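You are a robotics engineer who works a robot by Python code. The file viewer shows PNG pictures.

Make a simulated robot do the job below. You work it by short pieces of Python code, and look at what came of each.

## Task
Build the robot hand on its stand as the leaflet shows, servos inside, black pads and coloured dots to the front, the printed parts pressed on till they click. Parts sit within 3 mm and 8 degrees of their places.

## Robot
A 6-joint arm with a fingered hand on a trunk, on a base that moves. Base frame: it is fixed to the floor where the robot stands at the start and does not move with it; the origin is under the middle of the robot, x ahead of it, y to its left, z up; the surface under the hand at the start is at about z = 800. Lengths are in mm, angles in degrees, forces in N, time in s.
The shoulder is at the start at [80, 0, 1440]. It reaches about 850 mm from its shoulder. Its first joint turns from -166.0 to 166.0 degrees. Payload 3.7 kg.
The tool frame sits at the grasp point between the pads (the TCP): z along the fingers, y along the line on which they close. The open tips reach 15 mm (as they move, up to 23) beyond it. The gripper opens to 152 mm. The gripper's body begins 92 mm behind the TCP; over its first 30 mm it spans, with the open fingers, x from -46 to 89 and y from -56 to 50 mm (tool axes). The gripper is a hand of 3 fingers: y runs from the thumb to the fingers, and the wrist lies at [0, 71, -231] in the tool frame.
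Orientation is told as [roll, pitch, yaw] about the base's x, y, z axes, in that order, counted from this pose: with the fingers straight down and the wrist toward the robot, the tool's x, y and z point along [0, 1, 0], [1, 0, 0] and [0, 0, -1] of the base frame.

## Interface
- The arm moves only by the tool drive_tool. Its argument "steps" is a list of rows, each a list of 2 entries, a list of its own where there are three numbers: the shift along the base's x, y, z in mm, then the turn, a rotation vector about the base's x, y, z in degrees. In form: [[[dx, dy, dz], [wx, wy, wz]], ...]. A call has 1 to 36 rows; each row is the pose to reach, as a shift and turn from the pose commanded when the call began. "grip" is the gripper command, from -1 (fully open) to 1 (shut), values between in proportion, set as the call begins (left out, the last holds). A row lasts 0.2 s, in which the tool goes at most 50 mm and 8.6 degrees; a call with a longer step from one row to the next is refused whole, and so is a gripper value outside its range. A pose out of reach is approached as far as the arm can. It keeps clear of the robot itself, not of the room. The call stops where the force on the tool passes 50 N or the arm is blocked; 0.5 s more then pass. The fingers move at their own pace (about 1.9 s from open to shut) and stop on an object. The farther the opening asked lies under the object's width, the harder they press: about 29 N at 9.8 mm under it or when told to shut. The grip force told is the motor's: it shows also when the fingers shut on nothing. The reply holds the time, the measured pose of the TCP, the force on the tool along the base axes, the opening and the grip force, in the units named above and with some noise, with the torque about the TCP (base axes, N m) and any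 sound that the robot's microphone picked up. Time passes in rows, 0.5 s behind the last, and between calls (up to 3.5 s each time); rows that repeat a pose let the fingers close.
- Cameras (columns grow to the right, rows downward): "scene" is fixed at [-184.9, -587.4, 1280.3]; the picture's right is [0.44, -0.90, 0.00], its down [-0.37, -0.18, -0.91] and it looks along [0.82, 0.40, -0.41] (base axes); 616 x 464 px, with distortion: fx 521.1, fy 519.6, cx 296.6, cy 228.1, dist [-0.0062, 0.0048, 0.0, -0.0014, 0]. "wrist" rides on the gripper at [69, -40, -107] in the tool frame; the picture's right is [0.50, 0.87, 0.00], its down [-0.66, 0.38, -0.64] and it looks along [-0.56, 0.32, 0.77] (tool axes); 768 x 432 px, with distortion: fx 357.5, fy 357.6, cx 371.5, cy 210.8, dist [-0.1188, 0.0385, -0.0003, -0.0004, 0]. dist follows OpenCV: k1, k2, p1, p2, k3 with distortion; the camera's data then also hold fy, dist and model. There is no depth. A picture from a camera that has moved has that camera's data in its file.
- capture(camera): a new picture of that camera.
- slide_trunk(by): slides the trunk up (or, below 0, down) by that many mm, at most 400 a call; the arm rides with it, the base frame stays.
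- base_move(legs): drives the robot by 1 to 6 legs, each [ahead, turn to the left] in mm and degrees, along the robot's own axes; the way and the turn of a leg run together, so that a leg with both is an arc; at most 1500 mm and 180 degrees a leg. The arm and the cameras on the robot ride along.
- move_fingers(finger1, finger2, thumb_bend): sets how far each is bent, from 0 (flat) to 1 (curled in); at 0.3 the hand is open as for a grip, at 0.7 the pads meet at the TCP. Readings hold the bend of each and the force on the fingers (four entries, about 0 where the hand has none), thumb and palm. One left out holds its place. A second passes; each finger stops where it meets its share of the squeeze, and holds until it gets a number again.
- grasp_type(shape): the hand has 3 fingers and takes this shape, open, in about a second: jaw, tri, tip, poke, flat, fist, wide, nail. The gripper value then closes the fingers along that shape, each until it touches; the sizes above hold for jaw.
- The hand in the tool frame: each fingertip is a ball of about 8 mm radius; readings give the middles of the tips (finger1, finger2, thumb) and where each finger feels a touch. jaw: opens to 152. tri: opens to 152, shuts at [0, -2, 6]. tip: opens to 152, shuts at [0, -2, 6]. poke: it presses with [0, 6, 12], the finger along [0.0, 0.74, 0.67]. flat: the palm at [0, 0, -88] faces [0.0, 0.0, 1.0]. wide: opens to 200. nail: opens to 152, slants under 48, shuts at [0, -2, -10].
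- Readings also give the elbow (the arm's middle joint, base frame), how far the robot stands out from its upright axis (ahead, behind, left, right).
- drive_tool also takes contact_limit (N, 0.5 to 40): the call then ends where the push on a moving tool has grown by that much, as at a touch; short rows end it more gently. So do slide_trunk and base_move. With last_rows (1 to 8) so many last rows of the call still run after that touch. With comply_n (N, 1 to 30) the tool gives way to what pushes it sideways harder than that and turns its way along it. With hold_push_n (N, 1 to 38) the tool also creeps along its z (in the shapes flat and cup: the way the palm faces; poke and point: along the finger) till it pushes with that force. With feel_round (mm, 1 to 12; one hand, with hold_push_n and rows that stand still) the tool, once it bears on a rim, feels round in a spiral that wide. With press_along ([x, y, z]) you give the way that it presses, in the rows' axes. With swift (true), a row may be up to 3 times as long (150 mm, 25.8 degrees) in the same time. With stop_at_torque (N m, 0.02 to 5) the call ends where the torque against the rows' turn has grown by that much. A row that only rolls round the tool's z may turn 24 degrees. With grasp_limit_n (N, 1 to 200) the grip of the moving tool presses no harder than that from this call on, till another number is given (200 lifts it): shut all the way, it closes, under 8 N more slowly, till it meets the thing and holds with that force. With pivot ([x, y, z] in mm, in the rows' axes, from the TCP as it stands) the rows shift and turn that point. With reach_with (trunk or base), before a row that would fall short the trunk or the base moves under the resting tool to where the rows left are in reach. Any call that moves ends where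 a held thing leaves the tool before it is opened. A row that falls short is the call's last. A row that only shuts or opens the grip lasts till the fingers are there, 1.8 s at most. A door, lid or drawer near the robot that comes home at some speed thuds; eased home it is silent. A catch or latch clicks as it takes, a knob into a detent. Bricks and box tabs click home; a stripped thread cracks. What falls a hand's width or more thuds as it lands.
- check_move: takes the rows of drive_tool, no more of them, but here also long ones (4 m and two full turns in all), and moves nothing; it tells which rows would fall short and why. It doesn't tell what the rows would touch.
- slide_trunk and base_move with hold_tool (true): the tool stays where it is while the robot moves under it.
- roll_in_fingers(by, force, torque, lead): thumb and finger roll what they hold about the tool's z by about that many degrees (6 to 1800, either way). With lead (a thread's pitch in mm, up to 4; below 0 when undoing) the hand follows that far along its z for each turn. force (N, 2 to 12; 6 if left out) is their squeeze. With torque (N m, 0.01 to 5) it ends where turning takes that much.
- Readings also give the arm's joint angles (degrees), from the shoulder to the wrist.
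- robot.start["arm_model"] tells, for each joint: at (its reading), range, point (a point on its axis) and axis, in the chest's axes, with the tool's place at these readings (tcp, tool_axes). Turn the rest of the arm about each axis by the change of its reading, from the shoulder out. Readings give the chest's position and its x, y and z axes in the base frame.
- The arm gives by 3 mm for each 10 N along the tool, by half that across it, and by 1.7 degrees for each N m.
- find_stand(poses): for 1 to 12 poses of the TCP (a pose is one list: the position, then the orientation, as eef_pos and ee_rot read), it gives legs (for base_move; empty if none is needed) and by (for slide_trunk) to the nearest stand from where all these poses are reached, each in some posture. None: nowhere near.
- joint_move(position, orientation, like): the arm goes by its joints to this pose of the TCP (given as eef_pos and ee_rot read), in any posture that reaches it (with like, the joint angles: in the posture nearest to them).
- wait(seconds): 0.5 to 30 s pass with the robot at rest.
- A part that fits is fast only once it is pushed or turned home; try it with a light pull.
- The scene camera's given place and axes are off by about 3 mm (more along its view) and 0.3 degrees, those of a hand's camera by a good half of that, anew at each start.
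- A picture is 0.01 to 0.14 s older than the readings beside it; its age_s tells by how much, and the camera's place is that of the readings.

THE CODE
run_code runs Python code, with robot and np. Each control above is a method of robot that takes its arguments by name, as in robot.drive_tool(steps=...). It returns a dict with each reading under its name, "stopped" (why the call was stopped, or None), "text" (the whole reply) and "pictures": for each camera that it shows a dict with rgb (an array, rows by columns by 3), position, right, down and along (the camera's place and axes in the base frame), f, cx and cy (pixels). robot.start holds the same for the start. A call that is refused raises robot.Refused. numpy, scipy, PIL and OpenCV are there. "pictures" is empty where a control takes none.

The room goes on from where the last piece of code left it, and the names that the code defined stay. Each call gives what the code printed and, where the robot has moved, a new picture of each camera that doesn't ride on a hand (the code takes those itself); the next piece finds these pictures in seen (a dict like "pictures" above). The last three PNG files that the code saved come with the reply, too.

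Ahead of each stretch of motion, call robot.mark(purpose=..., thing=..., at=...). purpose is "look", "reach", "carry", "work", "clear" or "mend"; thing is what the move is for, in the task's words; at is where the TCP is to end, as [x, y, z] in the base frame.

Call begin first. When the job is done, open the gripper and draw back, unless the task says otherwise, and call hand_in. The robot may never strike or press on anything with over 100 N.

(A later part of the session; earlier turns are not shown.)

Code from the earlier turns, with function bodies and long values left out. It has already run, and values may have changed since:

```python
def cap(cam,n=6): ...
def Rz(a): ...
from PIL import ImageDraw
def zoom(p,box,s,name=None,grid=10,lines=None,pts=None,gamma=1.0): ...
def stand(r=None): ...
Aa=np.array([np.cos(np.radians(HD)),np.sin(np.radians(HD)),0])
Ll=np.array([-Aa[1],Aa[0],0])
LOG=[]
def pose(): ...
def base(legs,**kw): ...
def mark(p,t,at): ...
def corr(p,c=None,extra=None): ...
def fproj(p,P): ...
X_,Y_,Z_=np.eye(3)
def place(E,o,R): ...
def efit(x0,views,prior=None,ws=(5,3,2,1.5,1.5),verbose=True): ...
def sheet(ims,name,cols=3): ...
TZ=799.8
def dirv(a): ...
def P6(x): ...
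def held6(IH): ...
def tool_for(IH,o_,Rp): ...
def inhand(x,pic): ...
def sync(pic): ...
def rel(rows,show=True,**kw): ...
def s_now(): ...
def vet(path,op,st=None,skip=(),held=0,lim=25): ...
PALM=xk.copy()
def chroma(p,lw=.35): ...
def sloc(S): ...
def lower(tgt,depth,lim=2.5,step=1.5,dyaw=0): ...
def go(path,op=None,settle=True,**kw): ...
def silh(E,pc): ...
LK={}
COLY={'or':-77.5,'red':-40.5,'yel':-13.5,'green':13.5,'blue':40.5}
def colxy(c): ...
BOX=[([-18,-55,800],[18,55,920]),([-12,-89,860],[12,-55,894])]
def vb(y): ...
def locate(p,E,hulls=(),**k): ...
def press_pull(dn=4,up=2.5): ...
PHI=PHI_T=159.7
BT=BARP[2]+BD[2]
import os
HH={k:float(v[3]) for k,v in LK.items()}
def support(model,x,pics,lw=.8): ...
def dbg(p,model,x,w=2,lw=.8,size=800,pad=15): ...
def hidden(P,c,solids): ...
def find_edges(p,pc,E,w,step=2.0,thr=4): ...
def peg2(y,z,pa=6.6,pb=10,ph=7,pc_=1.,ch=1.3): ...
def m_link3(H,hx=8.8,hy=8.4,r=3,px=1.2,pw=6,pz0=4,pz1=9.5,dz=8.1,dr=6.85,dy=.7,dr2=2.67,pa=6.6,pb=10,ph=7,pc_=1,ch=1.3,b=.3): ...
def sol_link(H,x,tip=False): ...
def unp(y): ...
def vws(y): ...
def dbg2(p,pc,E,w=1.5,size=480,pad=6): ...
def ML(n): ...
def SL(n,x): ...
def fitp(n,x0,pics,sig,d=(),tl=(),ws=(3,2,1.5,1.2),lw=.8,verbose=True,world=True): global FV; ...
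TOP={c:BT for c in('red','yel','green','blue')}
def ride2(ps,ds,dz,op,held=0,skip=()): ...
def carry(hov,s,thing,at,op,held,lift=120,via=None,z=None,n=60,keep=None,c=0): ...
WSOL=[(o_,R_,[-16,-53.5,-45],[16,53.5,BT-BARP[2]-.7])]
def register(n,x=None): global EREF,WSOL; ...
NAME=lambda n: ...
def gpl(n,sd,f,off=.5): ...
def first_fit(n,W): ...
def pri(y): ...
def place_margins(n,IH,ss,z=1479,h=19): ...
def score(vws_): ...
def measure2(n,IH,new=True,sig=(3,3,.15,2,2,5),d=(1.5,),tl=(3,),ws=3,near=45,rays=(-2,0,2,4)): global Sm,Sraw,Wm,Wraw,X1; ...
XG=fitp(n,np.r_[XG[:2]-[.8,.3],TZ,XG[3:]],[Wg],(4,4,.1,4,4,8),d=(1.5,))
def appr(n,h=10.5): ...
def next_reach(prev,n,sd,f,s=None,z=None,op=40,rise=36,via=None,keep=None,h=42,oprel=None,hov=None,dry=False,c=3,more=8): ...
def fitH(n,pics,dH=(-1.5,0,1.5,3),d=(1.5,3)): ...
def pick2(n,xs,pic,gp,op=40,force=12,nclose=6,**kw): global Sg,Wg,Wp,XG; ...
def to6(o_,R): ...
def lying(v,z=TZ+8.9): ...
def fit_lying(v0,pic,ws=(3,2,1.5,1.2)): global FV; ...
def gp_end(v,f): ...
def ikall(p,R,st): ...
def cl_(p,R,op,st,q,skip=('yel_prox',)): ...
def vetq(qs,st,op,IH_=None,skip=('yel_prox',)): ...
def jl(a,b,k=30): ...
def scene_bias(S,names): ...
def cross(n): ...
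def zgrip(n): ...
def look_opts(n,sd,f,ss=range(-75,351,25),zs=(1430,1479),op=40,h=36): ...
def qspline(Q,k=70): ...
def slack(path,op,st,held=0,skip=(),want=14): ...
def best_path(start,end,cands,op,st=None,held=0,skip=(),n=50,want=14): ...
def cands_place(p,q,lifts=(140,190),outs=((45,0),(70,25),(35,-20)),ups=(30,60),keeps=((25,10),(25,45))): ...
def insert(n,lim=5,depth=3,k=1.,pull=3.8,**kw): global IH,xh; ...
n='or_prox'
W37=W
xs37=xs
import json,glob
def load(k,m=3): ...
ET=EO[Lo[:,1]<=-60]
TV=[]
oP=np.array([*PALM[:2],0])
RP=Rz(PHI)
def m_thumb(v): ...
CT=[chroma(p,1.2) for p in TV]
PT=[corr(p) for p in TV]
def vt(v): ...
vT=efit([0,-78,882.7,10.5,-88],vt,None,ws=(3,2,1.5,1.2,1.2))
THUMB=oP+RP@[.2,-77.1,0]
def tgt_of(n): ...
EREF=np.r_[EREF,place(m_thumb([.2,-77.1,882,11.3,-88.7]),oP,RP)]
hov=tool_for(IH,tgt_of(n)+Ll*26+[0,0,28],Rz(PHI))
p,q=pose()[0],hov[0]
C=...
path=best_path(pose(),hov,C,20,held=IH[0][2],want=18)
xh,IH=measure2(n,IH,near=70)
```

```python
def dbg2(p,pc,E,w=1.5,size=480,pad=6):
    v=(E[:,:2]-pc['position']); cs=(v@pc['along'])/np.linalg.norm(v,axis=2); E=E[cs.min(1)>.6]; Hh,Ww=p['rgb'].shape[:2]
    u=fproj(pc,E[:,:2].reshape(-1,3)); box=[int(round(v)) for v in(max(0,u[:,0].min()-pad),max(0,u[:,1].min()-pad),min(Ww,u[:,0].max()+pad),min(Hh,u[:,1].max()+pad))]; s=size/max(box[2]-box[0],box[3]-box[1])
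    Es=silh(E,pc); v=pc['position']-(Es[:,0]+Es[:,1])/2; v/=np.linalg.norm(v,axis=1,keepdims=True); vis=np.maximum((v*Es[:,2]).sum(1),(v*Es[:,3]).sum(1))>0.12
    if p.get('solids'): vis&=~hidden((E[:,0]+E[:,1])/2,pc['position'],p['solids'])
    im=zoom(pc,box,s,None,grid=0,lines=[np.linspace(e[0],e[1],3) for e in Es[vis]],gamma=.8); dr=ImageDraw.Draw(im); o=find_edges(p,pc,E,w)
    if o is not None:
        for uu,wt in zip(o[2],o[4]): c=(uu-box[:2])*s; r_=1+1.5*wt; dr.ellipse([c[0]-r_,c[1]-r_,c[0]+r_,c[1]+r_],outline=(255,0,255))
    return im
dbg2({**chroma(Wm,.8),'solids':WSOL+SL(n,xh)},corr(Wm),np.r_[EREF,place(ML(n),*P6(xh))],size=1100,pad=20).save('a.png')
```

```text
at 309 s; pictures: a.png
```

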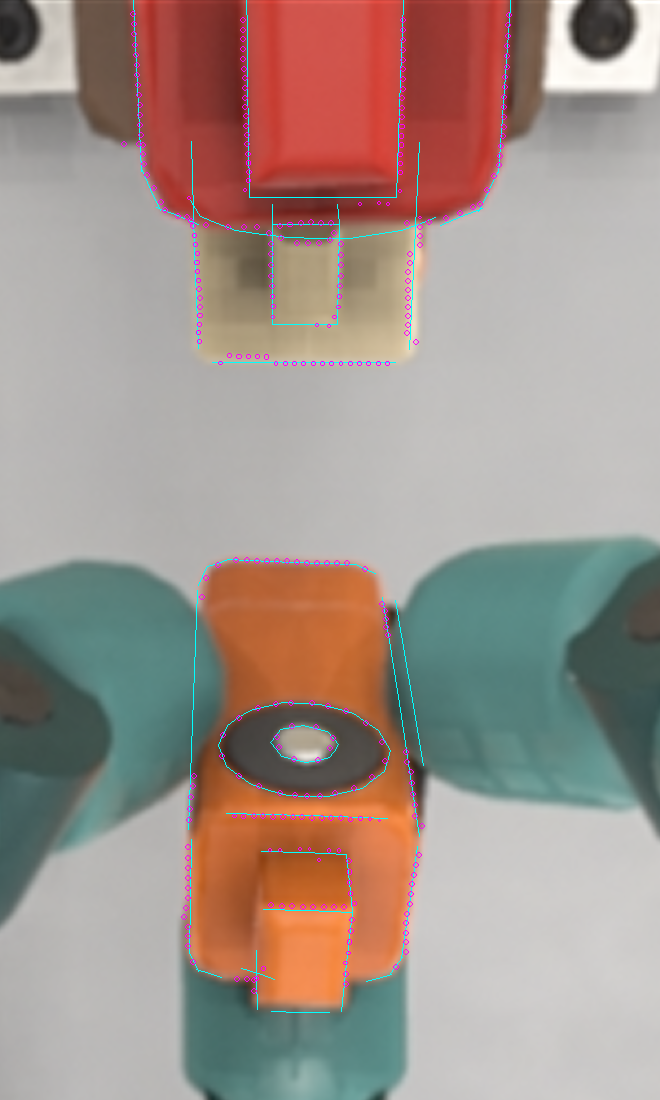

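```python
xo=np.array([587.5,-31.3,910.9,0.1,-1.7,157.6]); Wc=dict(Wm); Wc['position']=Wm['position']+[-.2,-.7,2.3]; sync(Wc); IH=inhand(xo,Wc); print(IH[0]); IH0=IH
appr(n)
Wraw=cap('wrist',3); Sraw=cap('scene',16); Sm=sloc(Sraw); sync(Wraw); x0=held6(IH); print('by pose',x0-np.r_[tgt_of(n),0,0,PHI])
Wm=locate({**Wraw,'solids':WSOL},EREF,sig=(1.2,1.2,.4,.05,.05,.05)); Wm.pop('solids'); sync(Wm); xh=held6(IH); print('located',xh-np.r_[tgt_of(n),0,0,PHI])
xs_=fitp(n,xh,[Sm],(2,2,2,.3,.3,.3),d=(1.,)); print('scene',xs_-np.r_[tgt_of(n),0,0,PHI],'across view',(xs_[:3]-xh[:3])@np.array(Sm['right']),(xs_[:3]-xh[:3])@np.array(Sm['down']))
nr=EREF[np.linalg.norm(EREF[:,0]-xh[:3],axis=1)<60]
sheet([dbg2({**chroma(Wm,.8),'solids':WSOL+SL(n,xh)},corr(Wm),np.r_[EREF,place(ML(n),*P6(xh))],size=900,pad=20),dbg2(FV[0][0],FV[0][1],np.r_[FV[0][2],nr],size=900)],'a.png')
```

```text
[-0.4 -0.4 33. ]
vet: joint margin 15, largest joint step 2, {'built': 1}
None [0.6, -0.2, -0.2]
by pose [-0.8 -2.  10.7 -0.6  0.2  0.2]
fit [(470, 0.3)]
 cam shift [ 0.36  1.3  -1.66  0.2   0.22  0.  ]
located [-1.  -0.2  9.2 -0.3  0.4  0.2]
 scores [28, 28, 28, 28, 28] [575.1 -58.3 893.3  -0.4   0.4 159.9]
scene [-0.7 -0.1 11.3 -0.4  0.4  0.2] across view 0.013423654327899506 -2.067624415843184
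at 312 s; pictures: scene, a.png
```

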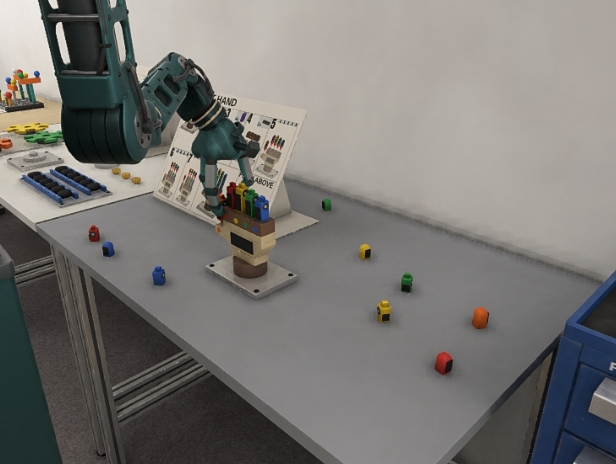

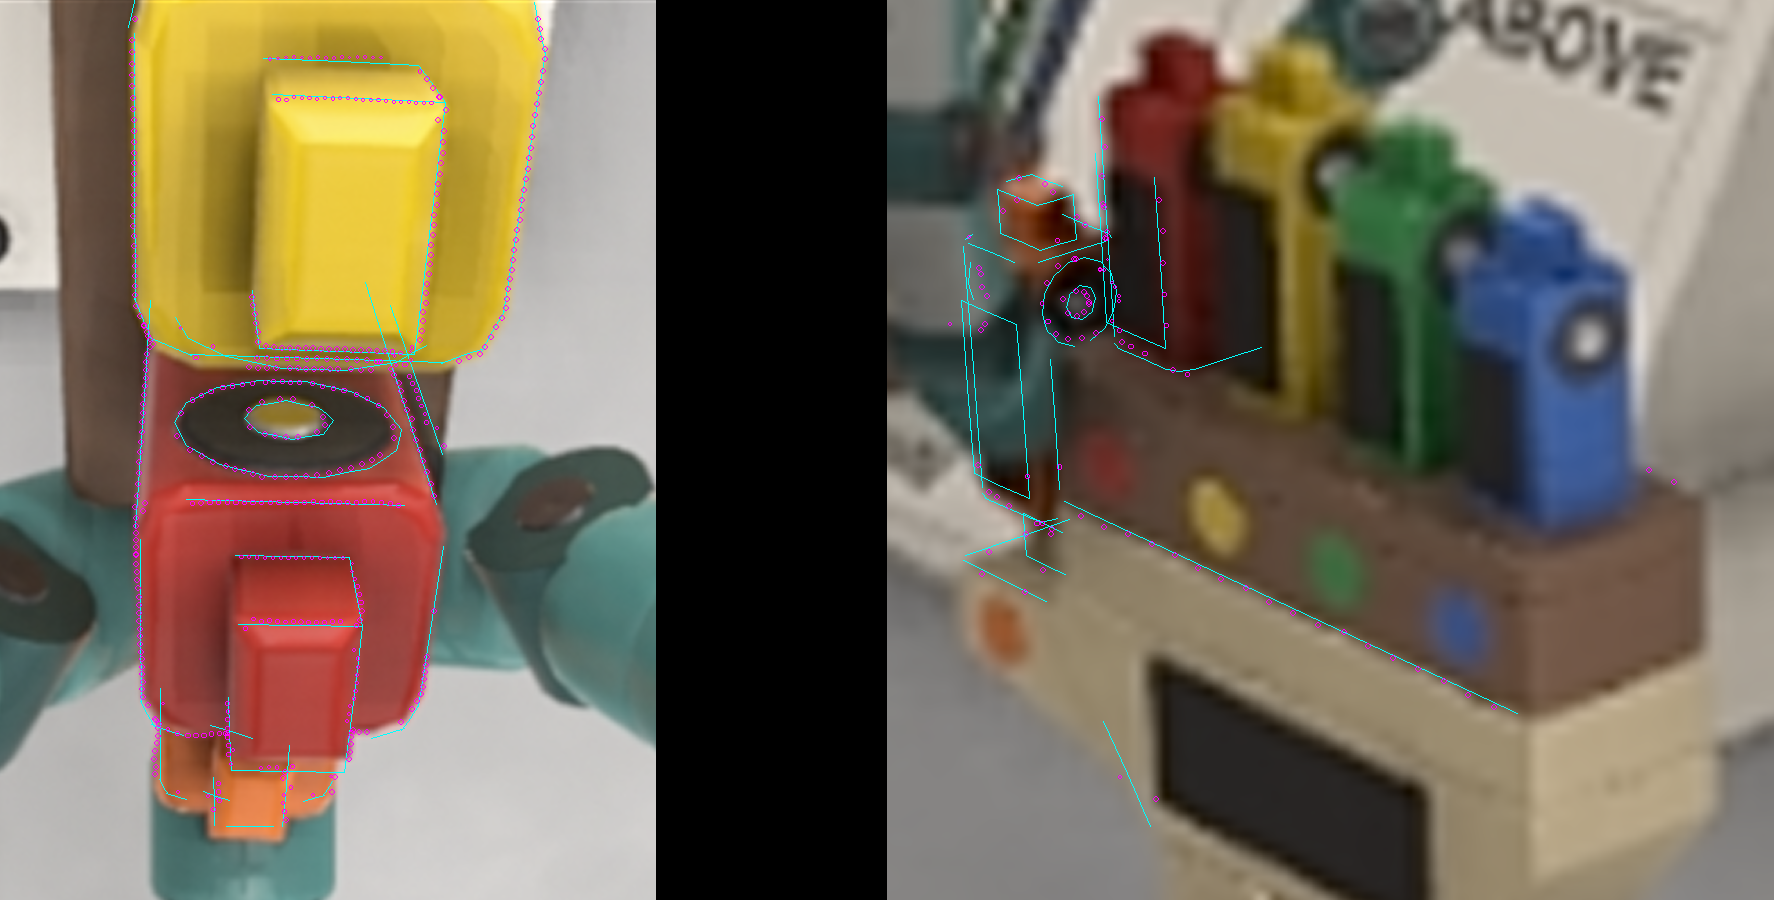

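```python
fs=sorted(glob.glob('pics/*_wrist.json'),key=lambda f:int(os.path.basename(f).split('_')[0])); ks=[int(os.path.basename(f).split('_')[0]) for f in fs[-9:]]; print(ks)
A=load(ks[3]); B=load(ks[6]); G=load(ks[0])
sheet([zoom(p,(320,130,430,270),5,None,grid=10) for p in(G,A,B)],'a.png'); print(LOG[-1])
```

```text
[1201, 1202, 1203, 1217, 1218, 1219, 1234, 1235, 1236]
time: 311.7
eef_pos: [574.1, -61.8, 925.5]
ee_rot: [1.1, -0.7, 132.0]
force: [0.6, -0.2, -0.2]
ft_torque: [-0.01, 0.02, 0.0]
gripper_width: 19.3
gripper_force: 7.2
shape: jaw
bend: [0.65, 0.66, 0.65]
finger forces: [5.6, 6.2, 0.0, 0.0, 5.0, 0.0]
fingertips: [[14.8, 8.9, 5.2], [-13.8, 7.8, 5.1], [0.5, -15.5, 4.8]]
touch: [[9.0, 8.1, 6.4], [-9.5, 6.3, 5.9], [1.1, -9.5, 5.0]]
joint angles: [-44.3, -3.0, 0.0, 105.2, -36.6, -87.3, -115.0]
elbow: [282.0, -100.2, 1138.0]
joints allow a turn about the tool's z of: [40.0, -50.0]
trunk travel left (down, up): [-839.0, 1.0]
robot x, y, heading: [196.6, -75.8, -23.5]
stands out: [403.0, 268.0, 304.0, 304.0]
chest position: [196.8, -74.0, 1478.5]
chest axes: [[0.9159, -0.4015, -0.0001], [0.4015, 0.9159, 0.0], [0.0, 0.0, 1.0]]
at 312 s; pictures: a.png
```

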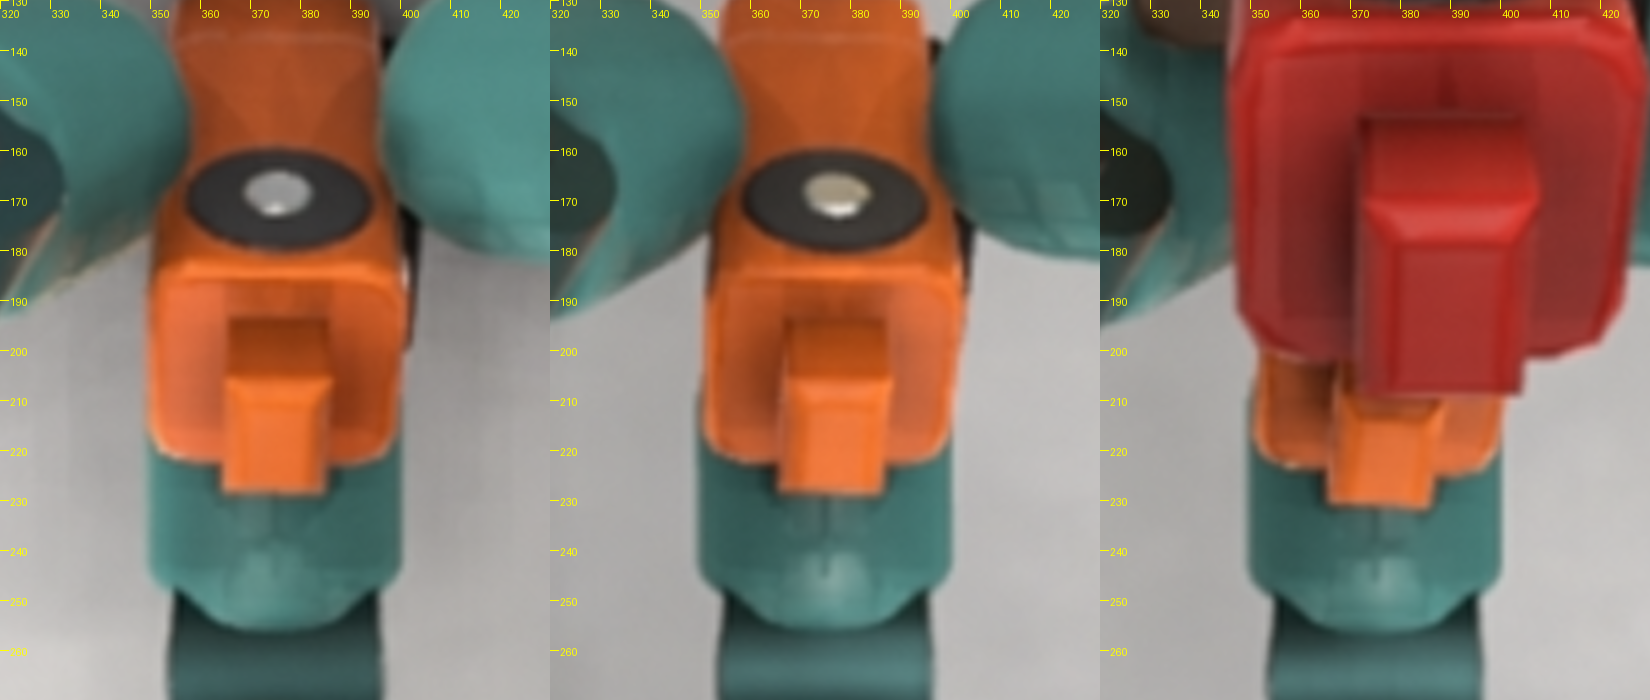

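```python
Wc=dict(Wm); Wc['position']=Wm['position']+[-.2,-.7,1.3]; Wc=locate({**Wc,'solids':WSOL},EREF,sig=(1.2,1.2,.03,.03,.03,.03),rng=1); Wc.pop('solids'); sync(Wc); x0=held6(IH); print('located',x0-np.r_[tgt_of(n),0,0,PHI])
xh=fitp(n,x0,[Wc,Sm,Sm,Sm],(1,1,.7,2,1,2),d=(.8,),tl=(2,)); print(xh-np.r_[tgt_of(n),0,0,PHI])
sheet([dbg2(*FV[0],size=800,pad=10),dbg2(FV[1][0],FV[1][1],np.r_[FV[1][2],nr[nr[:,0,2]<892]],size=900)],'a.png')
```

```text
fit [(488, 0.42)]
 cam shift [ 0.15 -0.43 -1.39  0.76  0.02 -0.01]
located [-1.   0.5 10.1  0.4  0.4  0.2]
 scores [105, 103, 103, 103, 103, 103] [575.4 -57.9 893.5  -0.1   0.4 159.3]
[-0.4  0.4 11.5 -0.1  0.4 -0.4]
at 312 s; pictures: a.png
```

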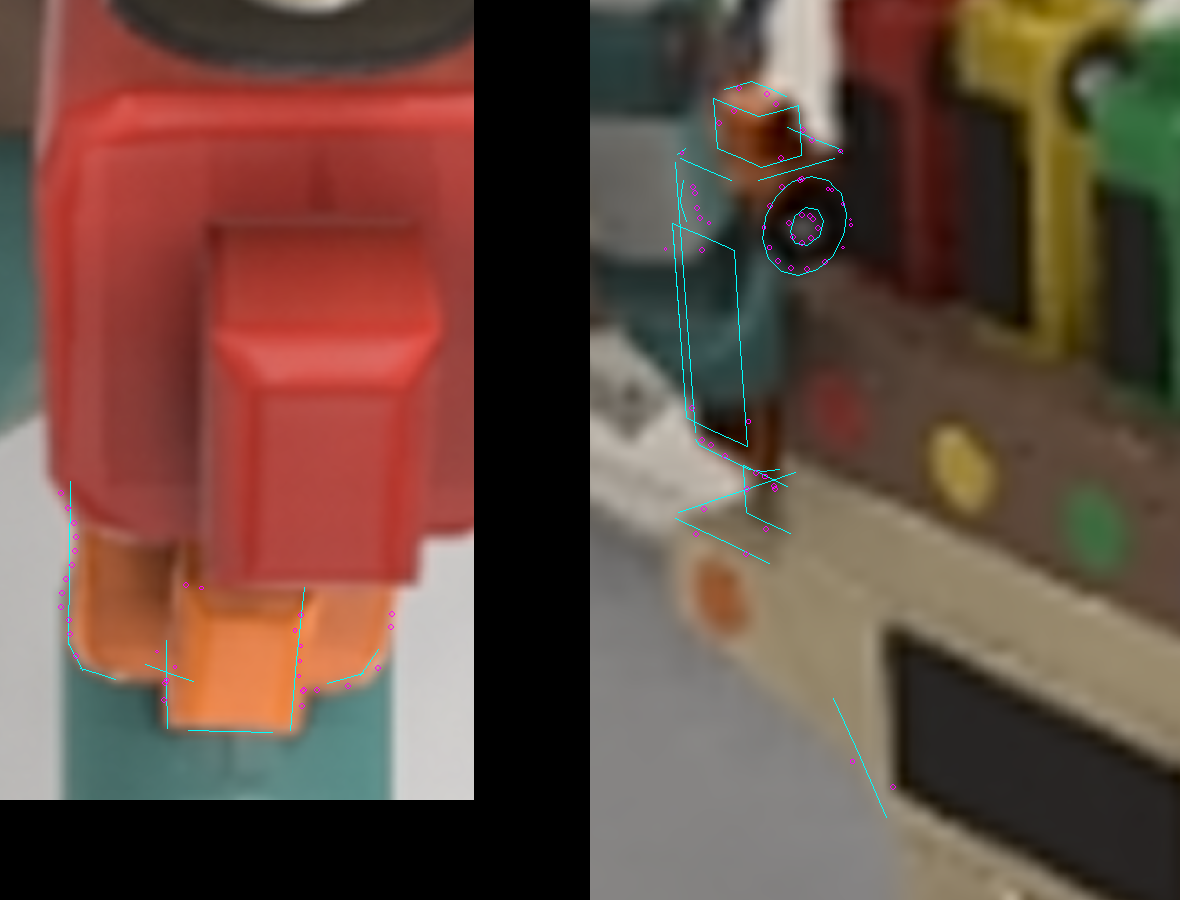

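```python
def pull_test(r,pull=3.8):
    F0=r['force'][2]; f,r=press_pull(max(1,(9-F0)/2.6),(F0+pull)/2.3+.2)
    if f>-2.5 and 'pop' not in r['text'] and f<1.5:
        r=rel([[0,0,min(2,(f+4)/2.3)]]*3); f=r['mean force'][2]; print('pull force',f)
    return f<-2.5 and 'pop' not in r['text']
t=tgt_of(n); xh=np.r_[t+[-.6,-.1,11.2],0,0,PHI]; mark('work',NAME(n),pose()[0]+t-xh[:3])
got,r=lower(t,3,lim=5)
if 'snap' in r['text']: print(pull_test(r))
Sm=sloc(cap('scene',16)); xs_=fitp(n,np.r_[t,0,0,PHI],[Sm],(2,2,2,.3,.3,.3),d=(1.,)); print('scene',xs_-np.r_[t,0,0,PHI]); dbg2(FV[0][0],FV[0][1],np.r_[FV[0][2],nr[nr[:,0,2]<883]],size=800).save('a.png')
```

```text
t 313.7 pos [574.6, -60.6, 921.2] rot [1.1, -0.7, 132.0] F [0.4, 0.2, 1.5] T [0.05, -0.03, -0.01] w 18.4 gf 7.3 ff [5.6, 6.9, 0.0, 0.1, 5.4, 0.1] stop stopped in row 8: the force on the tool changed by as much as was asked; the commanded pose now lies on the row's line, as far along as the tool got
   >> ['touch: [[10.0, 8.3, 5.4], [-8.8, 5.3, 6.2], [0.5, -9.5, 5.9]]', "joints allow a turn about the tool's z of: [40.0, -50.0]", "stopped in row 8: the force on the tool changed by as much as was asked; the commanded pose now lies on the row's line, as far along as the tool got"]
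below rim by -6.9
 scores [15, 14, 13, 13, 11] [576.1 -58.2 883.1   0.    0.  159.7]
scene [ 0.3  0.1  1.1  0.   0.  -0. ]
at 314 s; pictures: scene, a.png
```

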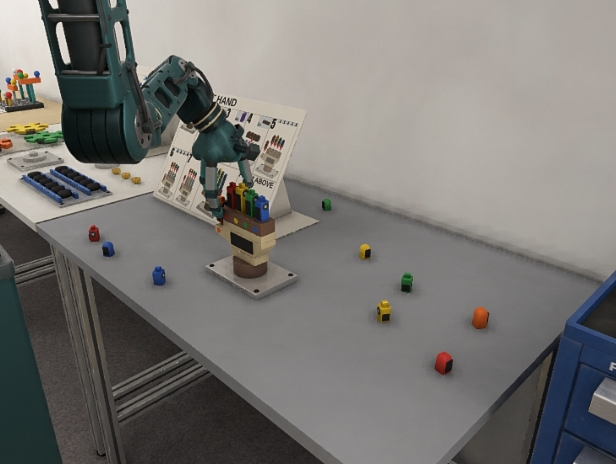

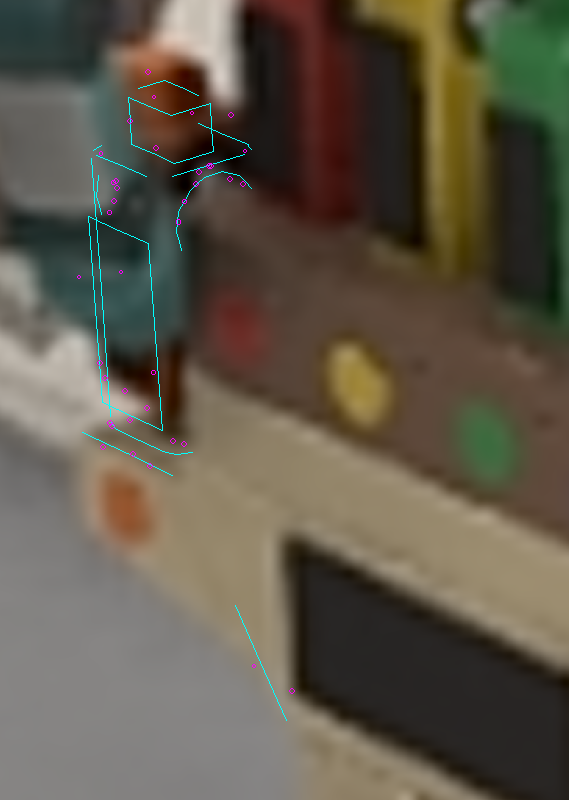

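```python
W=cap('wrist',3); Wc=locate({**W,'solids':WSOL},EREF,sig=(1.2,1.2,.4,.05,.05,.05)); Wc.pop('solids'); sync(Wc); x0=held6(IH); print('located',x0-np.r_[t,0,0,PHI])
xs_=fitp(n,np.r_[t+[0,0,6.5],0,0,PHI],[Sm],(2,2,2,1.5,1.5,.3),d=(1.,)); print('scene',xs_-np.r_[t,0,0,PHI],(xs_[:3]-t)@np.array(Sm['right']))
sheet([zoom(W,(270,90,490,270),4,None,grid=10),dbg2(FV[0][0],FV[0][1],np.r_[FV[0][2],nr[nr[:,0,2]<892]],size=720),zoom(Sm,(195,180,245,245),11,None,gamma=.6)],'a.png',3); print(LOG[-1])
```

```text
fit [(520, 0.42)]
 cam shift [-0.44  0.63 -2.15  1.24  0.12 -0.25]
located [0.  1.5 5.9 0.7 0.3 0. ]
 scores [21, 21, 17, 17, 14] [576.  -58.1 888.9  -0.    0.  159.7]
scene [ 0.2  0.1  6.9 -0.   0.  -0. ] -0.03179197549142926
time: 313.7
eef_pos: [574.6, -60.6, 921.2]
ee_rot: [1.1, -0.7, 132.0]
force: [0.4, 0.2, 1.5]
ft_torque: [0.05, -0.03, -0.01]
gripper_width: 18.4
gripper_force: 7.3
shape: jaw
bend: [0.65, 0.66, 0.65]
finger forces: [5.6, 6.9, 0.0, 0.1, 5.4, 0.1]
fingertips: [[14.8, 8.9, 5.2], [-14.4, 7.6, 5.0], [-0.4, -15.9, 5.4]]
touch: [[10.0, 8.3, 5.4], [-8.8, 5.3, 6.2], [0.5, -9.5, 5.9]]
joint angles: [-44.4, -2.9, 0.0, 104.2, -36.7, -86.5, -114.4]
elbow: [282.0, -100.2, 1138.0]
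joints allow a turn about the tool's z of: [40.0, -50.0]
trunk travel left (down, up): [-839.0, 1.0]
robot x, y, heading: [196.6, -75.8, -23.5]
stands out: [403.0, 268.0, 304.0, 304.0]
chest position: [196.7, -74.0, 1478.5]
chest axes: [[0.9159, -0.4015, 0.0], [0.4015, 0.9159, 0.0], [0.0, 0.0, 1.0]]
stopped in row 8: the force on the tool changed by as much as was asked; the commanded pose now lies on the row's line, as far along as the tool got
at 314 s; pictures: none, as the robot has not moved
```

View /workdir/runs/start0/a.png

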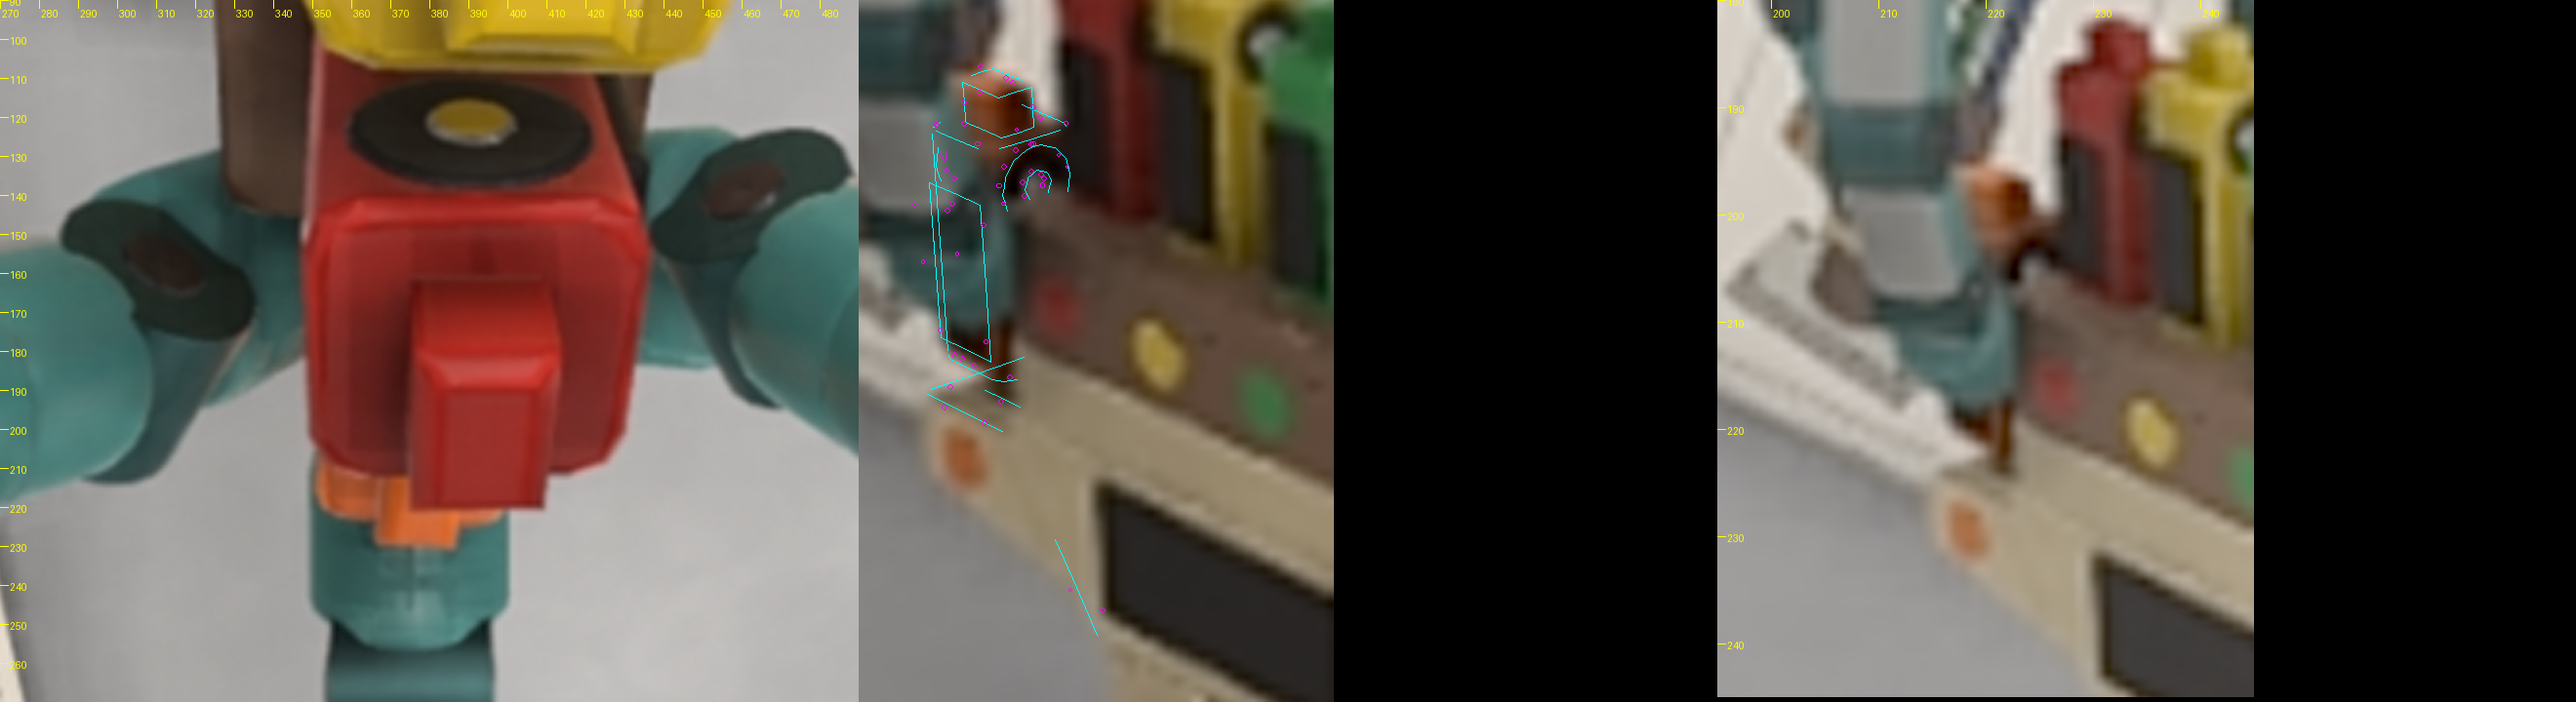

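```python
r=rel([[0,0,0]]*5,hold_push_n=4,press_along=[0,0,-1]); print(r.get('mean force'))
```

```text
t 314.8 pos [574.6, -60.6, 920.7] rot [1.1, -0.6, 132.0] F [0.2, 0.4, 3.3] T [0.0, -0.05, 0.04] w 18.5 gf 7.1 ff [5.9, 7.2, 0.1, 0.0, 5.5, 0.0] stop None
   >> ['mean force: [0.28, 0.28, 2.81]', 'touch: [[9.2, 8.4, 5.0], [-8.9, 6.2, 5.1], [0.3, -10.5, 5.7]]', "joints allow a turn about the tool's z of: [50.0, -50.0]"]
[0.28, 0.28, 2.81]
at 315 s; pictures: scene
```

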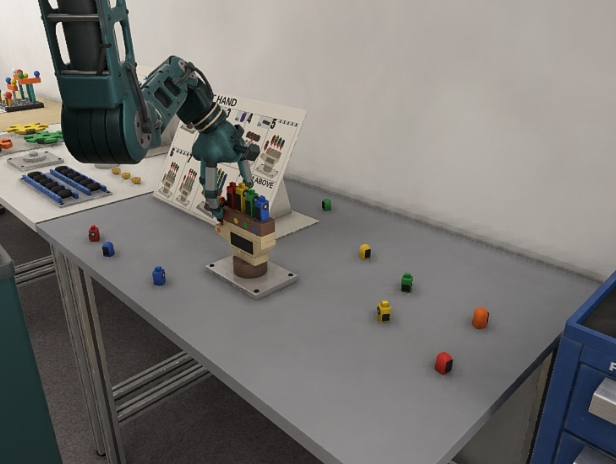

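```python
d=Ll*1.3+Aa*.1
r=rel([[0,0,2.2],[d[0],d[1],2.8]]+[[d[0],d[1],z] for z in(1.8,.5,-1,-2.5,-4,-5.5,-7,-8.3)],contact_limit=8); print('snap' in r['text'])
```

```text
t 317.3 pos [575.8, -58.9, 914.3] rot [1.1, -0.6, 132.0] F [0.8, -1.3, 5.7] T [-0.04, -0.05, 0.0] w 18.6 gf 6.6 ff [6.3, 6.7, 0.0, 0.0, 5.8, 0.0] stop None
   >> ['touch: [[10.5, 7.8, 5.4], [-8.5, 6.2, 5.3], [0.6, -9.3, 5.9]]', "joints allow a turn about the tool's z of: [50.0, -50.0]", 'heard: snap']
True
at 317 s; pictures: scene
```

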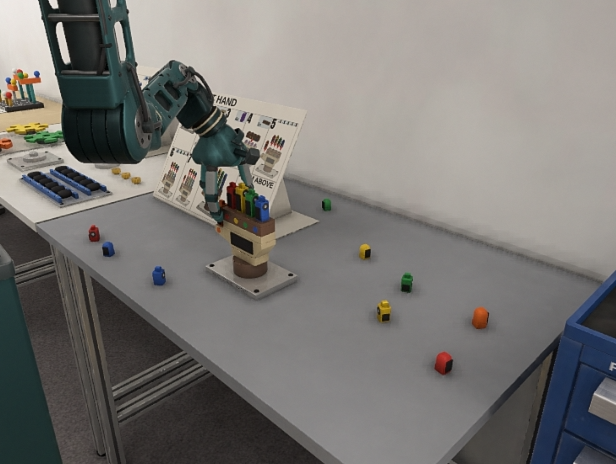

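```python
print(pull_test(r))
Sm=sloc(cap('scene',16)); xs_=fitp(n,np.r_[t,0,0,PHI],[Sm],(2,2,2,.3,.3,.3),d=(1.,)); print('scene',xs_-np.r_[t,0,0,PHI]); dbg2(FV[0][0],FV[0][1],np.r_[FV[0][2],nr[nr[:,0,2]<883]],size=600).save('a.png')
register(n); print(TOP)
for k in('red_mid','yel_mid','blue_mid'): HH[k]=25.
HH['green_mid']=25.
for nn,sd,f in(('red_mid','F','f2'),('red_mid','B','f2'),('red_mid','B','t'),('yel_mid','A','f1'),('green_mid','A','f1'),('blue_mid','A','t'),('blue_mid','A','f1')): look_opts(nn,sd,f,range(-135,291,35),zs=(1479,))
```

```text
t 319.1 pos [574.2, -60.8, 913.5] rot [1.3, -0.8, 132.1] F [0.9, -0.5, -1.5] T [0.01, 0.02, 0.01] w 19.0 gf 7.4 ff [5.7, 6.2, 0.1, 0.1, 4.3, 0.0] stop None
   >> ['mean force: [1.34, -1.95, -1.95]', 'touch: [[10.2, 8.1, 6.2], [-9.3, 5.9, 6.4], [0.9, -9.3, 5.1]]', "joints allow a turn about the tool's z of: [50.0, -50.0]"]
pull force -1.95 rose -0.8
t 319.8 pos [574.1, -60.6, 914.0] rot [1.3, -0.7, 132.1] F [0.8, -1.8, -3.7] T [0.03, 0.01, 0.03] w 19.0 gf 7.1 ff [5.9, 5.5, 0.0, 0.0, 4.7, 0.1] stop None
   >> ['mean force: [0.96, -1.85, -3.83]', 'touch: [[10.4, 8.8, 6.5], [-8.6, 6.3, 5.6], [0.5, -10.0, 4.8]]', "joints allow a turn about the tool's z of: [50.0, -50.0]"]
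pull force -3.83
True
 scores [12, 12, 12, 12, 12] [576.1 -60.  881.6   0.    0.  159.7]
scene [ 0.3 -1.8 -0.4  0.   0.  -0. ]
{'red': np.float64(967.5634641511829), 'yel': np.float64(972.5634641511829), 'green': np.float64(967.8634641511828), 'blue': np.float64(962.2634641511828), 'or': np.float64(923.5)}
red_mid F f2 -8 40
           -135    -100     -65     -30       5      40      75     110     145     180     215     250     285   
1479 pick     .       .       .       .       .       .       .       .      4/29b   7/29b   6/29b   3/29b    .   
1479 place  16      36      32      28      26      24      22      18      13       7       1        .       .   
red_mid B f2 -98 -50
           -135    -100     -65     -30       5      40      75     110     145     180     215     250     285   
1479 pick     .       .       .       .       .       .       .       .       .       .       .       .       .   
1479 place  23      38      34      30      26      23      20      18      15      10       6       2        .   
red_mid B t 22 70
           -135    -100     -65     -30       5      40      75     110     145     180     215     250     285   
1479 pick     .       .       .       .       .       .     13/30b  19/30b  23/30b  25/30b  26/30b  25/30b  23/30b
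1479 place    .     16      18      14      11       9       7       6       6       6       7       1        .   
yel_mid A f1 419 370
           -135    -100     -65     -30       5      40      75     110     145     180     215     250     285   
1479 pick     .       .       .       .       .       .       .       .      0/68g  15/68g  11/68g   7/68g   4/68g
1479 place  20      17      15      14      12      11       9       8       6       3        .       .       .   
green_mid A f1 396 370
           -135    -100     -65     -30       5      40      75     110     145     180     215     250     285   
1479 pick     .       .       .       .       .       .       .       .       .       .     18/41y  30/41y  26/41y
1479 place  23      21      19      17      16      15      14      13       8       1        .       .       .   
blue_mid A t 109 250
           -135    -100     -65     -30       5      40      75     110     145     180     215     250     285   
1479 pick     .       .     11/58b  17/58b  16/58b  16/58b  16/58b  11/58b   6/58b   1/58b    .       .       .   
1479 place    .      7      11       6       1        .       .       .       .       .       .       .       .   
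blue_mid A f1 229 370
           -135    -100     -65     -30       5      40      75     110     145     180     215     250     285   
1479 pick     .       .       .      6/58b   1/58b    .       .       .       .       .       .       .       .   
1479 place  27      24      22      21      20      19      18      13       7       1        .       .       .
at 320 s; pictures: scene, a.png
```

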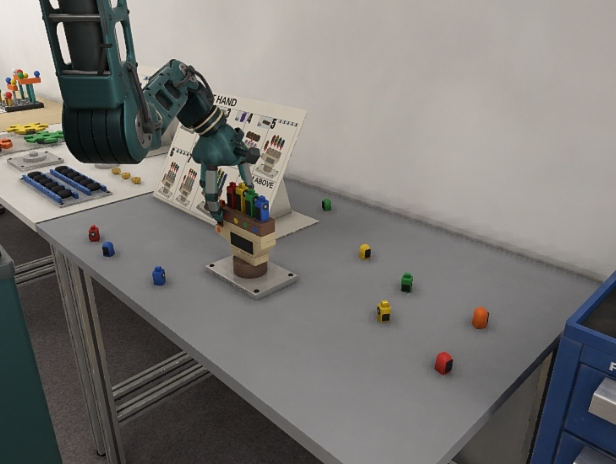

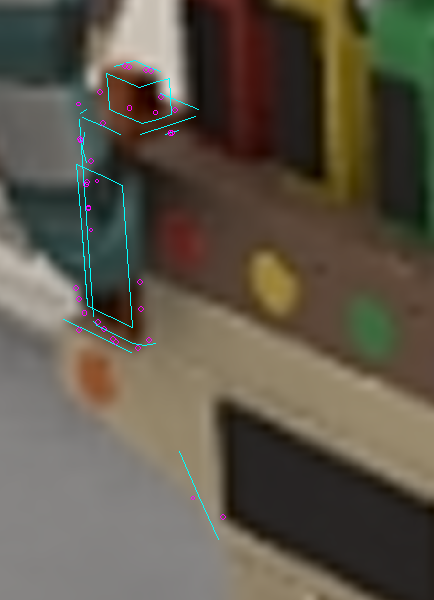

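```python
def zgrip(n): return 18 if 'tip' in n else HH[n]-(7.5 if 'prox' in n else 5.7)
prev=n; n='red_mid'
def next_reach2(prev,n,sd,f,s=None,op=40,rise=42,h=42,cands=None,side=(0,0),hov=None,want=14,dry=False):
    ds=0 if s is None else s-s_now()
    if hov is None: g=gpl(n,sd,f)(np.r_[LK[n][:2],TZ,0,0,LK[n][2]]); hov=(g[0]+[0,0,h],g[1])
    pre=(hov[0]-dirv(stand()[2])*ds,hov[1]); p,R=pose(); sv=Aa*side[0]+Ll*side[1]; up=p+[0,0,rise]+sv; q=pre[0]
    C=cands(up,q) if cands else [([up+[0,0,m]+(q-up)*[a,a,0],q+[0,0,max(22,b*(up[2]-q[2]))]+(up-q)*[c,c,0]],(0,0)) for m,a in((4,.08),(14,.05)) for b,c in((.5,.25),(.8,.3),(1,.3))]
    path=best_path((up,R),pre,C,op,want=want); vet(path,op)
    if ds: assert ride2(pre,ds,0,op)>10
    if dry: return
    mark('clear',NAME(prev),up); r=rel([[*sv[:2],-1]]*3+[[*sv[:2],v] for v in(4,13,27,rise)],op=op); assert not r['stopped']
    mark('reach',NAME(n),hov[0]); go(path,op=op,settle=not ds,w=8)
    if ds: base([[ds,0]])
    return cap('wrist',3)
W=next_reach2(prev,n,'B','t',op=39,rise=42); S=cap('scene',12); xs=fitH(n,[W,S],dH=(-1.5,0,1.5))
```

```text
best (16, 10, 2, ('built', 4, 14), 9) [array([571., -35., 960.]), array([548., 177., 909.])] (0, 0) ok: 6 of 6
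vet: joint margin 16, largest joint step 2, {'built': 13, 'red_mid': 19}
t 321.6 pos [575.6, -59.2, 958.9] rot [1.1, -0.6, 132.1] F [0.1, 0.6, 1.6] T [0.03, -0.03, 0.02] w 39.2 gf 0.1 ff [0.1, 0.1, 0.0, 0.0, 0.1, 0.1] stop None
   >> ["joints allow a turn about the tool's z of: [30.0, -50.0]"]
t 324.4 pos [541.4, 255.2, 858.8] rot [0.3, -0.3, -158.0] F [0.4, 0.5, -0.6] T [-0.01, -0.01, -0.02] w 39.2 gf 0.1 ff [0.0, 0.0, 0.0, 0.0, 0.0, 0.0] stop None
   >> ["joints allow a turn about the tool's z of: [60.0, -20.0]"]
[(23.5, [51.0, 31.0]), (25.0, [56.0, 34.0]), (26.5, [69.0, 31.0])]
fit [(142, 0.27), (49, 0.39)]
H 26.1 [[541.3 255.4 119.3]
 [538.2 253.1 111.2]]
at 324 s; pictures: scene, a.png
```

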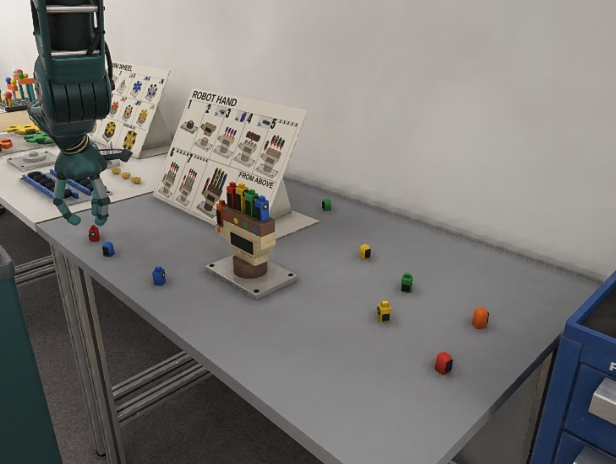

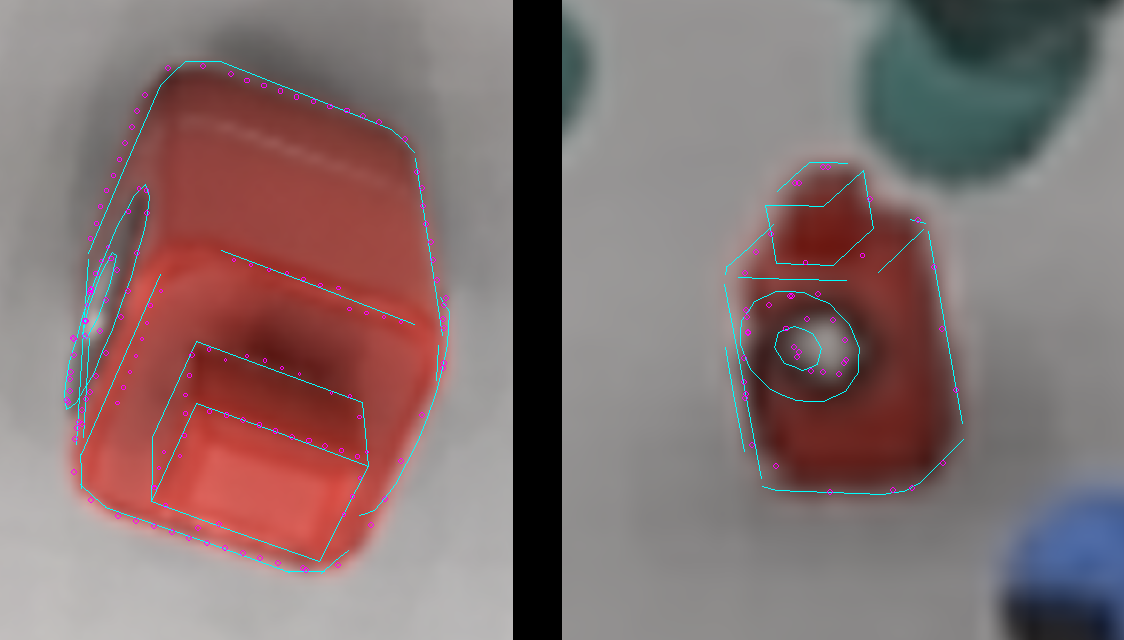

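```python
def fit_first(n,W,S,yaws=(-20,-10,0,10,20),dH=(-1,0,1)):
    res=[]; L0=LK[n]
    for dy in yaws:
        X=[];s_=[]
        for p in(W,S):
            X.append(fitp(n,np.r_[L0[:2],TZ,0,0,L0[2]+dy],[p],(5,5,.1,.05,.05,12),d=(1.5,3),ws=(3,2,1.5,1.2),verbose=False)); s_.append(score(FV)[0])
        res.append((s_[0]+s_[1]-.1*(X[0][5]-X[1][5])**2,X,s_))
    print([(np.round([r[1][0][5],r[1][1][5]]).tolist(),np.round(r[2]).tolist()) for r in res]); X=max(res,key=lambda r:r[0])[1]
    LK[n]=(X[0][0],X[0][1],X[0][5],L0[3]); return fitH(n,[W,S],dH=dH)
HH[n]=25.5; xs=fit_first(n,W,S)
```

```text
[([100.0, 98.0], [43.0, 32.0]), ([112.0, 103.0], [54.0, 31.0]), ([119.0, 107.0], [70.0, 33.0]), ([121.0, 109.0], [75.0, 32.0]), ([122.0, 123.0], [70.0, 36.0])]
[(24.5, [62.0, 33.0]), (25.5, [75.0, 35.0]), (26.5, [72.0, 36.0])]
fit [(139, 0.25), (48, 0.28)]
H 25.9 [[541.1 255.4 120.6]
 [538.7 253.4 120.3]]
at 324 s; pictures: a.png
```

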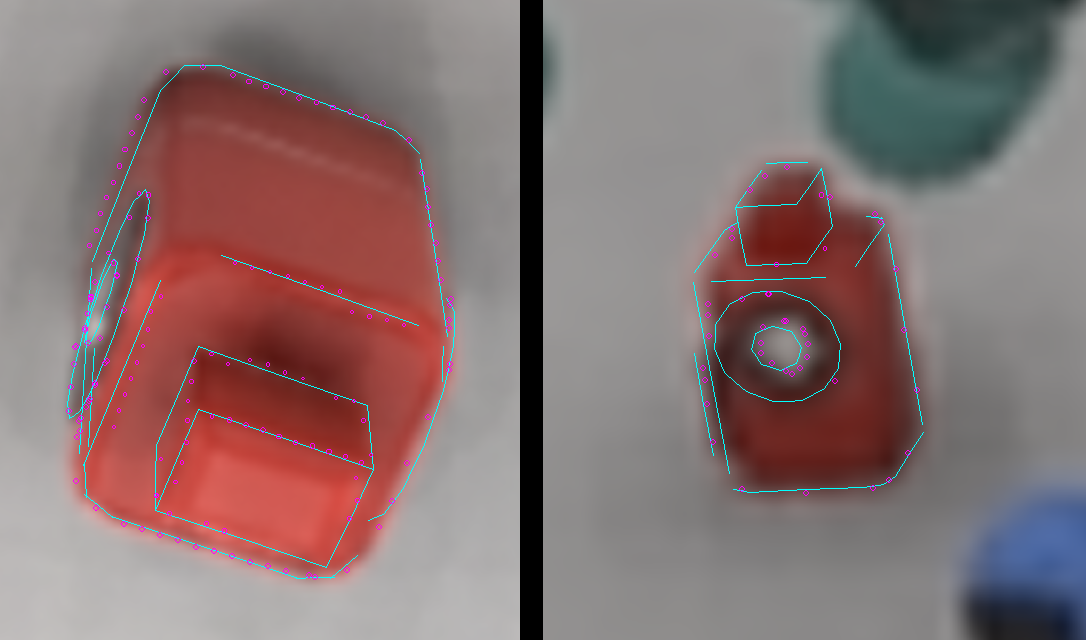

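```python
HH[n]=25.2; xs[5]=121.5
IH=pick2(n,xs,W,gpl(n,'B','t',.7),op=39,force=7,nclose=8)
hov=place_margins(n,IH,(125,160),h=19)
```

```text
vet: joint margin 28, largest joint step 3, {'table': 4}
 scores [98, 98, 98, 98, 94, 90] [541.6 255.8 799.8   0.   -0.  121.8]
shift [  1.2  -0.4 -16.5]
t 330.0 pos [540.7, 252.8, 821.0] rot [0.0, -0.2, -148.0] F [0.0, -0.6, -0.1] T [0.0, 0.03, 0.02] w 17.6 gf 7.0 ff [6.3, 5.3, 0.0, 0.0, 6.8, 0.0] stop None
   >> ['mean force: [-0.01, -0.14, 0.07]', 'touch: [[6.9, 4.0, 5.9], [-11.4, 4.5, 5.7], [-0.9, -12.3, 6.0]]', "joints allow a turn about the tool's z of: [50.0, -10.0]"]
[[12.1, 7.0, 5.7], [-14.1, 9.0, 5.7], [0.0, -18.0, 6.0]] [0.67, 0.66, 0.65]
 scores [52, 52, 52, 52, 52, 51] [541.4 256.3 799.8  -0.5   1.  114. ]
held [-1.7 -2.3 20.9]
now s 160 [ 564.4  -95.  1007.5] [  -0.1    0.8 -102.3]
125 [7, 3, -1] [  -9.9    5.5  108.1   43.5 -108.5  105. ]
160 [6, 3, -1] [ -11.1   -0.1  114.8   43.6 -108.6  106.7]
at 330 s; pictures: scene, pick.png
```

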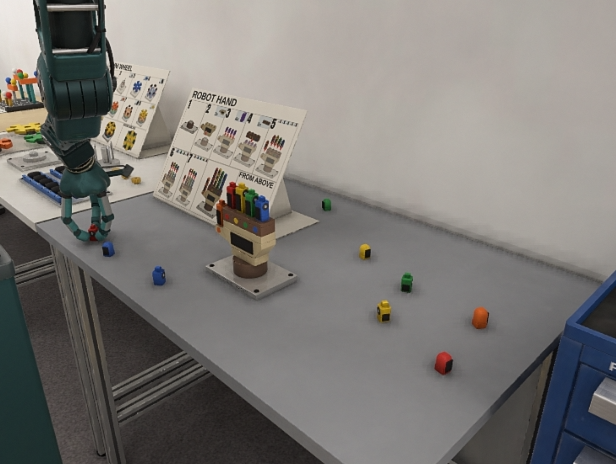

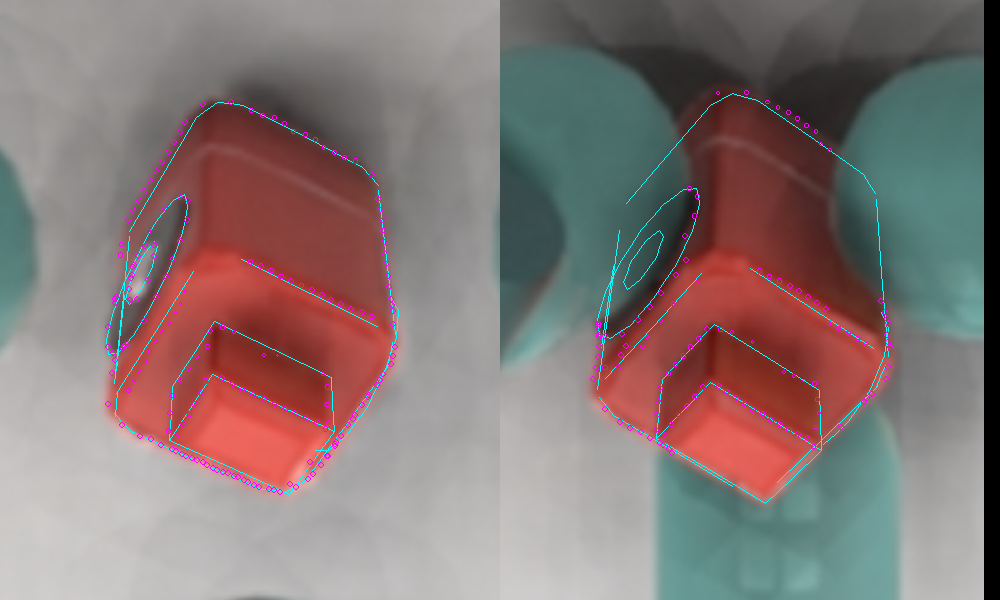

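```python
r=rel([[0,0,0]]*4,op=14,grasp_limit_n=9); print(r['fingertips'],r['bend'])
Wg2=cap('wrist',3); x=fitp(n,XG,[Wg2],(4,4,.1,4,4,8),d=(1.5,),tl=(3,)); print(inhand(x,Wg2)[0]); sheet([zoom(Wg,(310,110,450,240),5,None),zoom(Wg2,(310,110,450,240),5,None)],'a.png')
```

```text
t 331.3 pos [540.7, 252.8, 821.0] rot [0.0, -0.2, -148.0] F [0.4, -0.1, -0.1] T [0.02, -0.02, 0.03] w 17.8 gf 8.9 ff [7.2, 7.1, 0.1, 0.0, 8.8, 0.0] stop None
   >> ['mean force: [0.13, 0.12, 0.03]', 'touch: [[7.5, 4.6, 5.5], [-10.7, 4.7, 5.6], [-1.5, -12.3, 5.6]]', "joints allow a turn about the tool's z of: [50.0, -10.0]"]
[[12.1, 7.0, 5.7], [-14.9, 7.7, 6.1], [0.1, -16.2, 5.7]] [0.67, 0.66, 0.65]
 scores [55, 54, 54, 54, 53, 53] [541.6 256.4 799.9  -0.3   0.6 113.2]
[-1.6 -2.5 20.8]
at 331 s; pictures: scene, a.png
```

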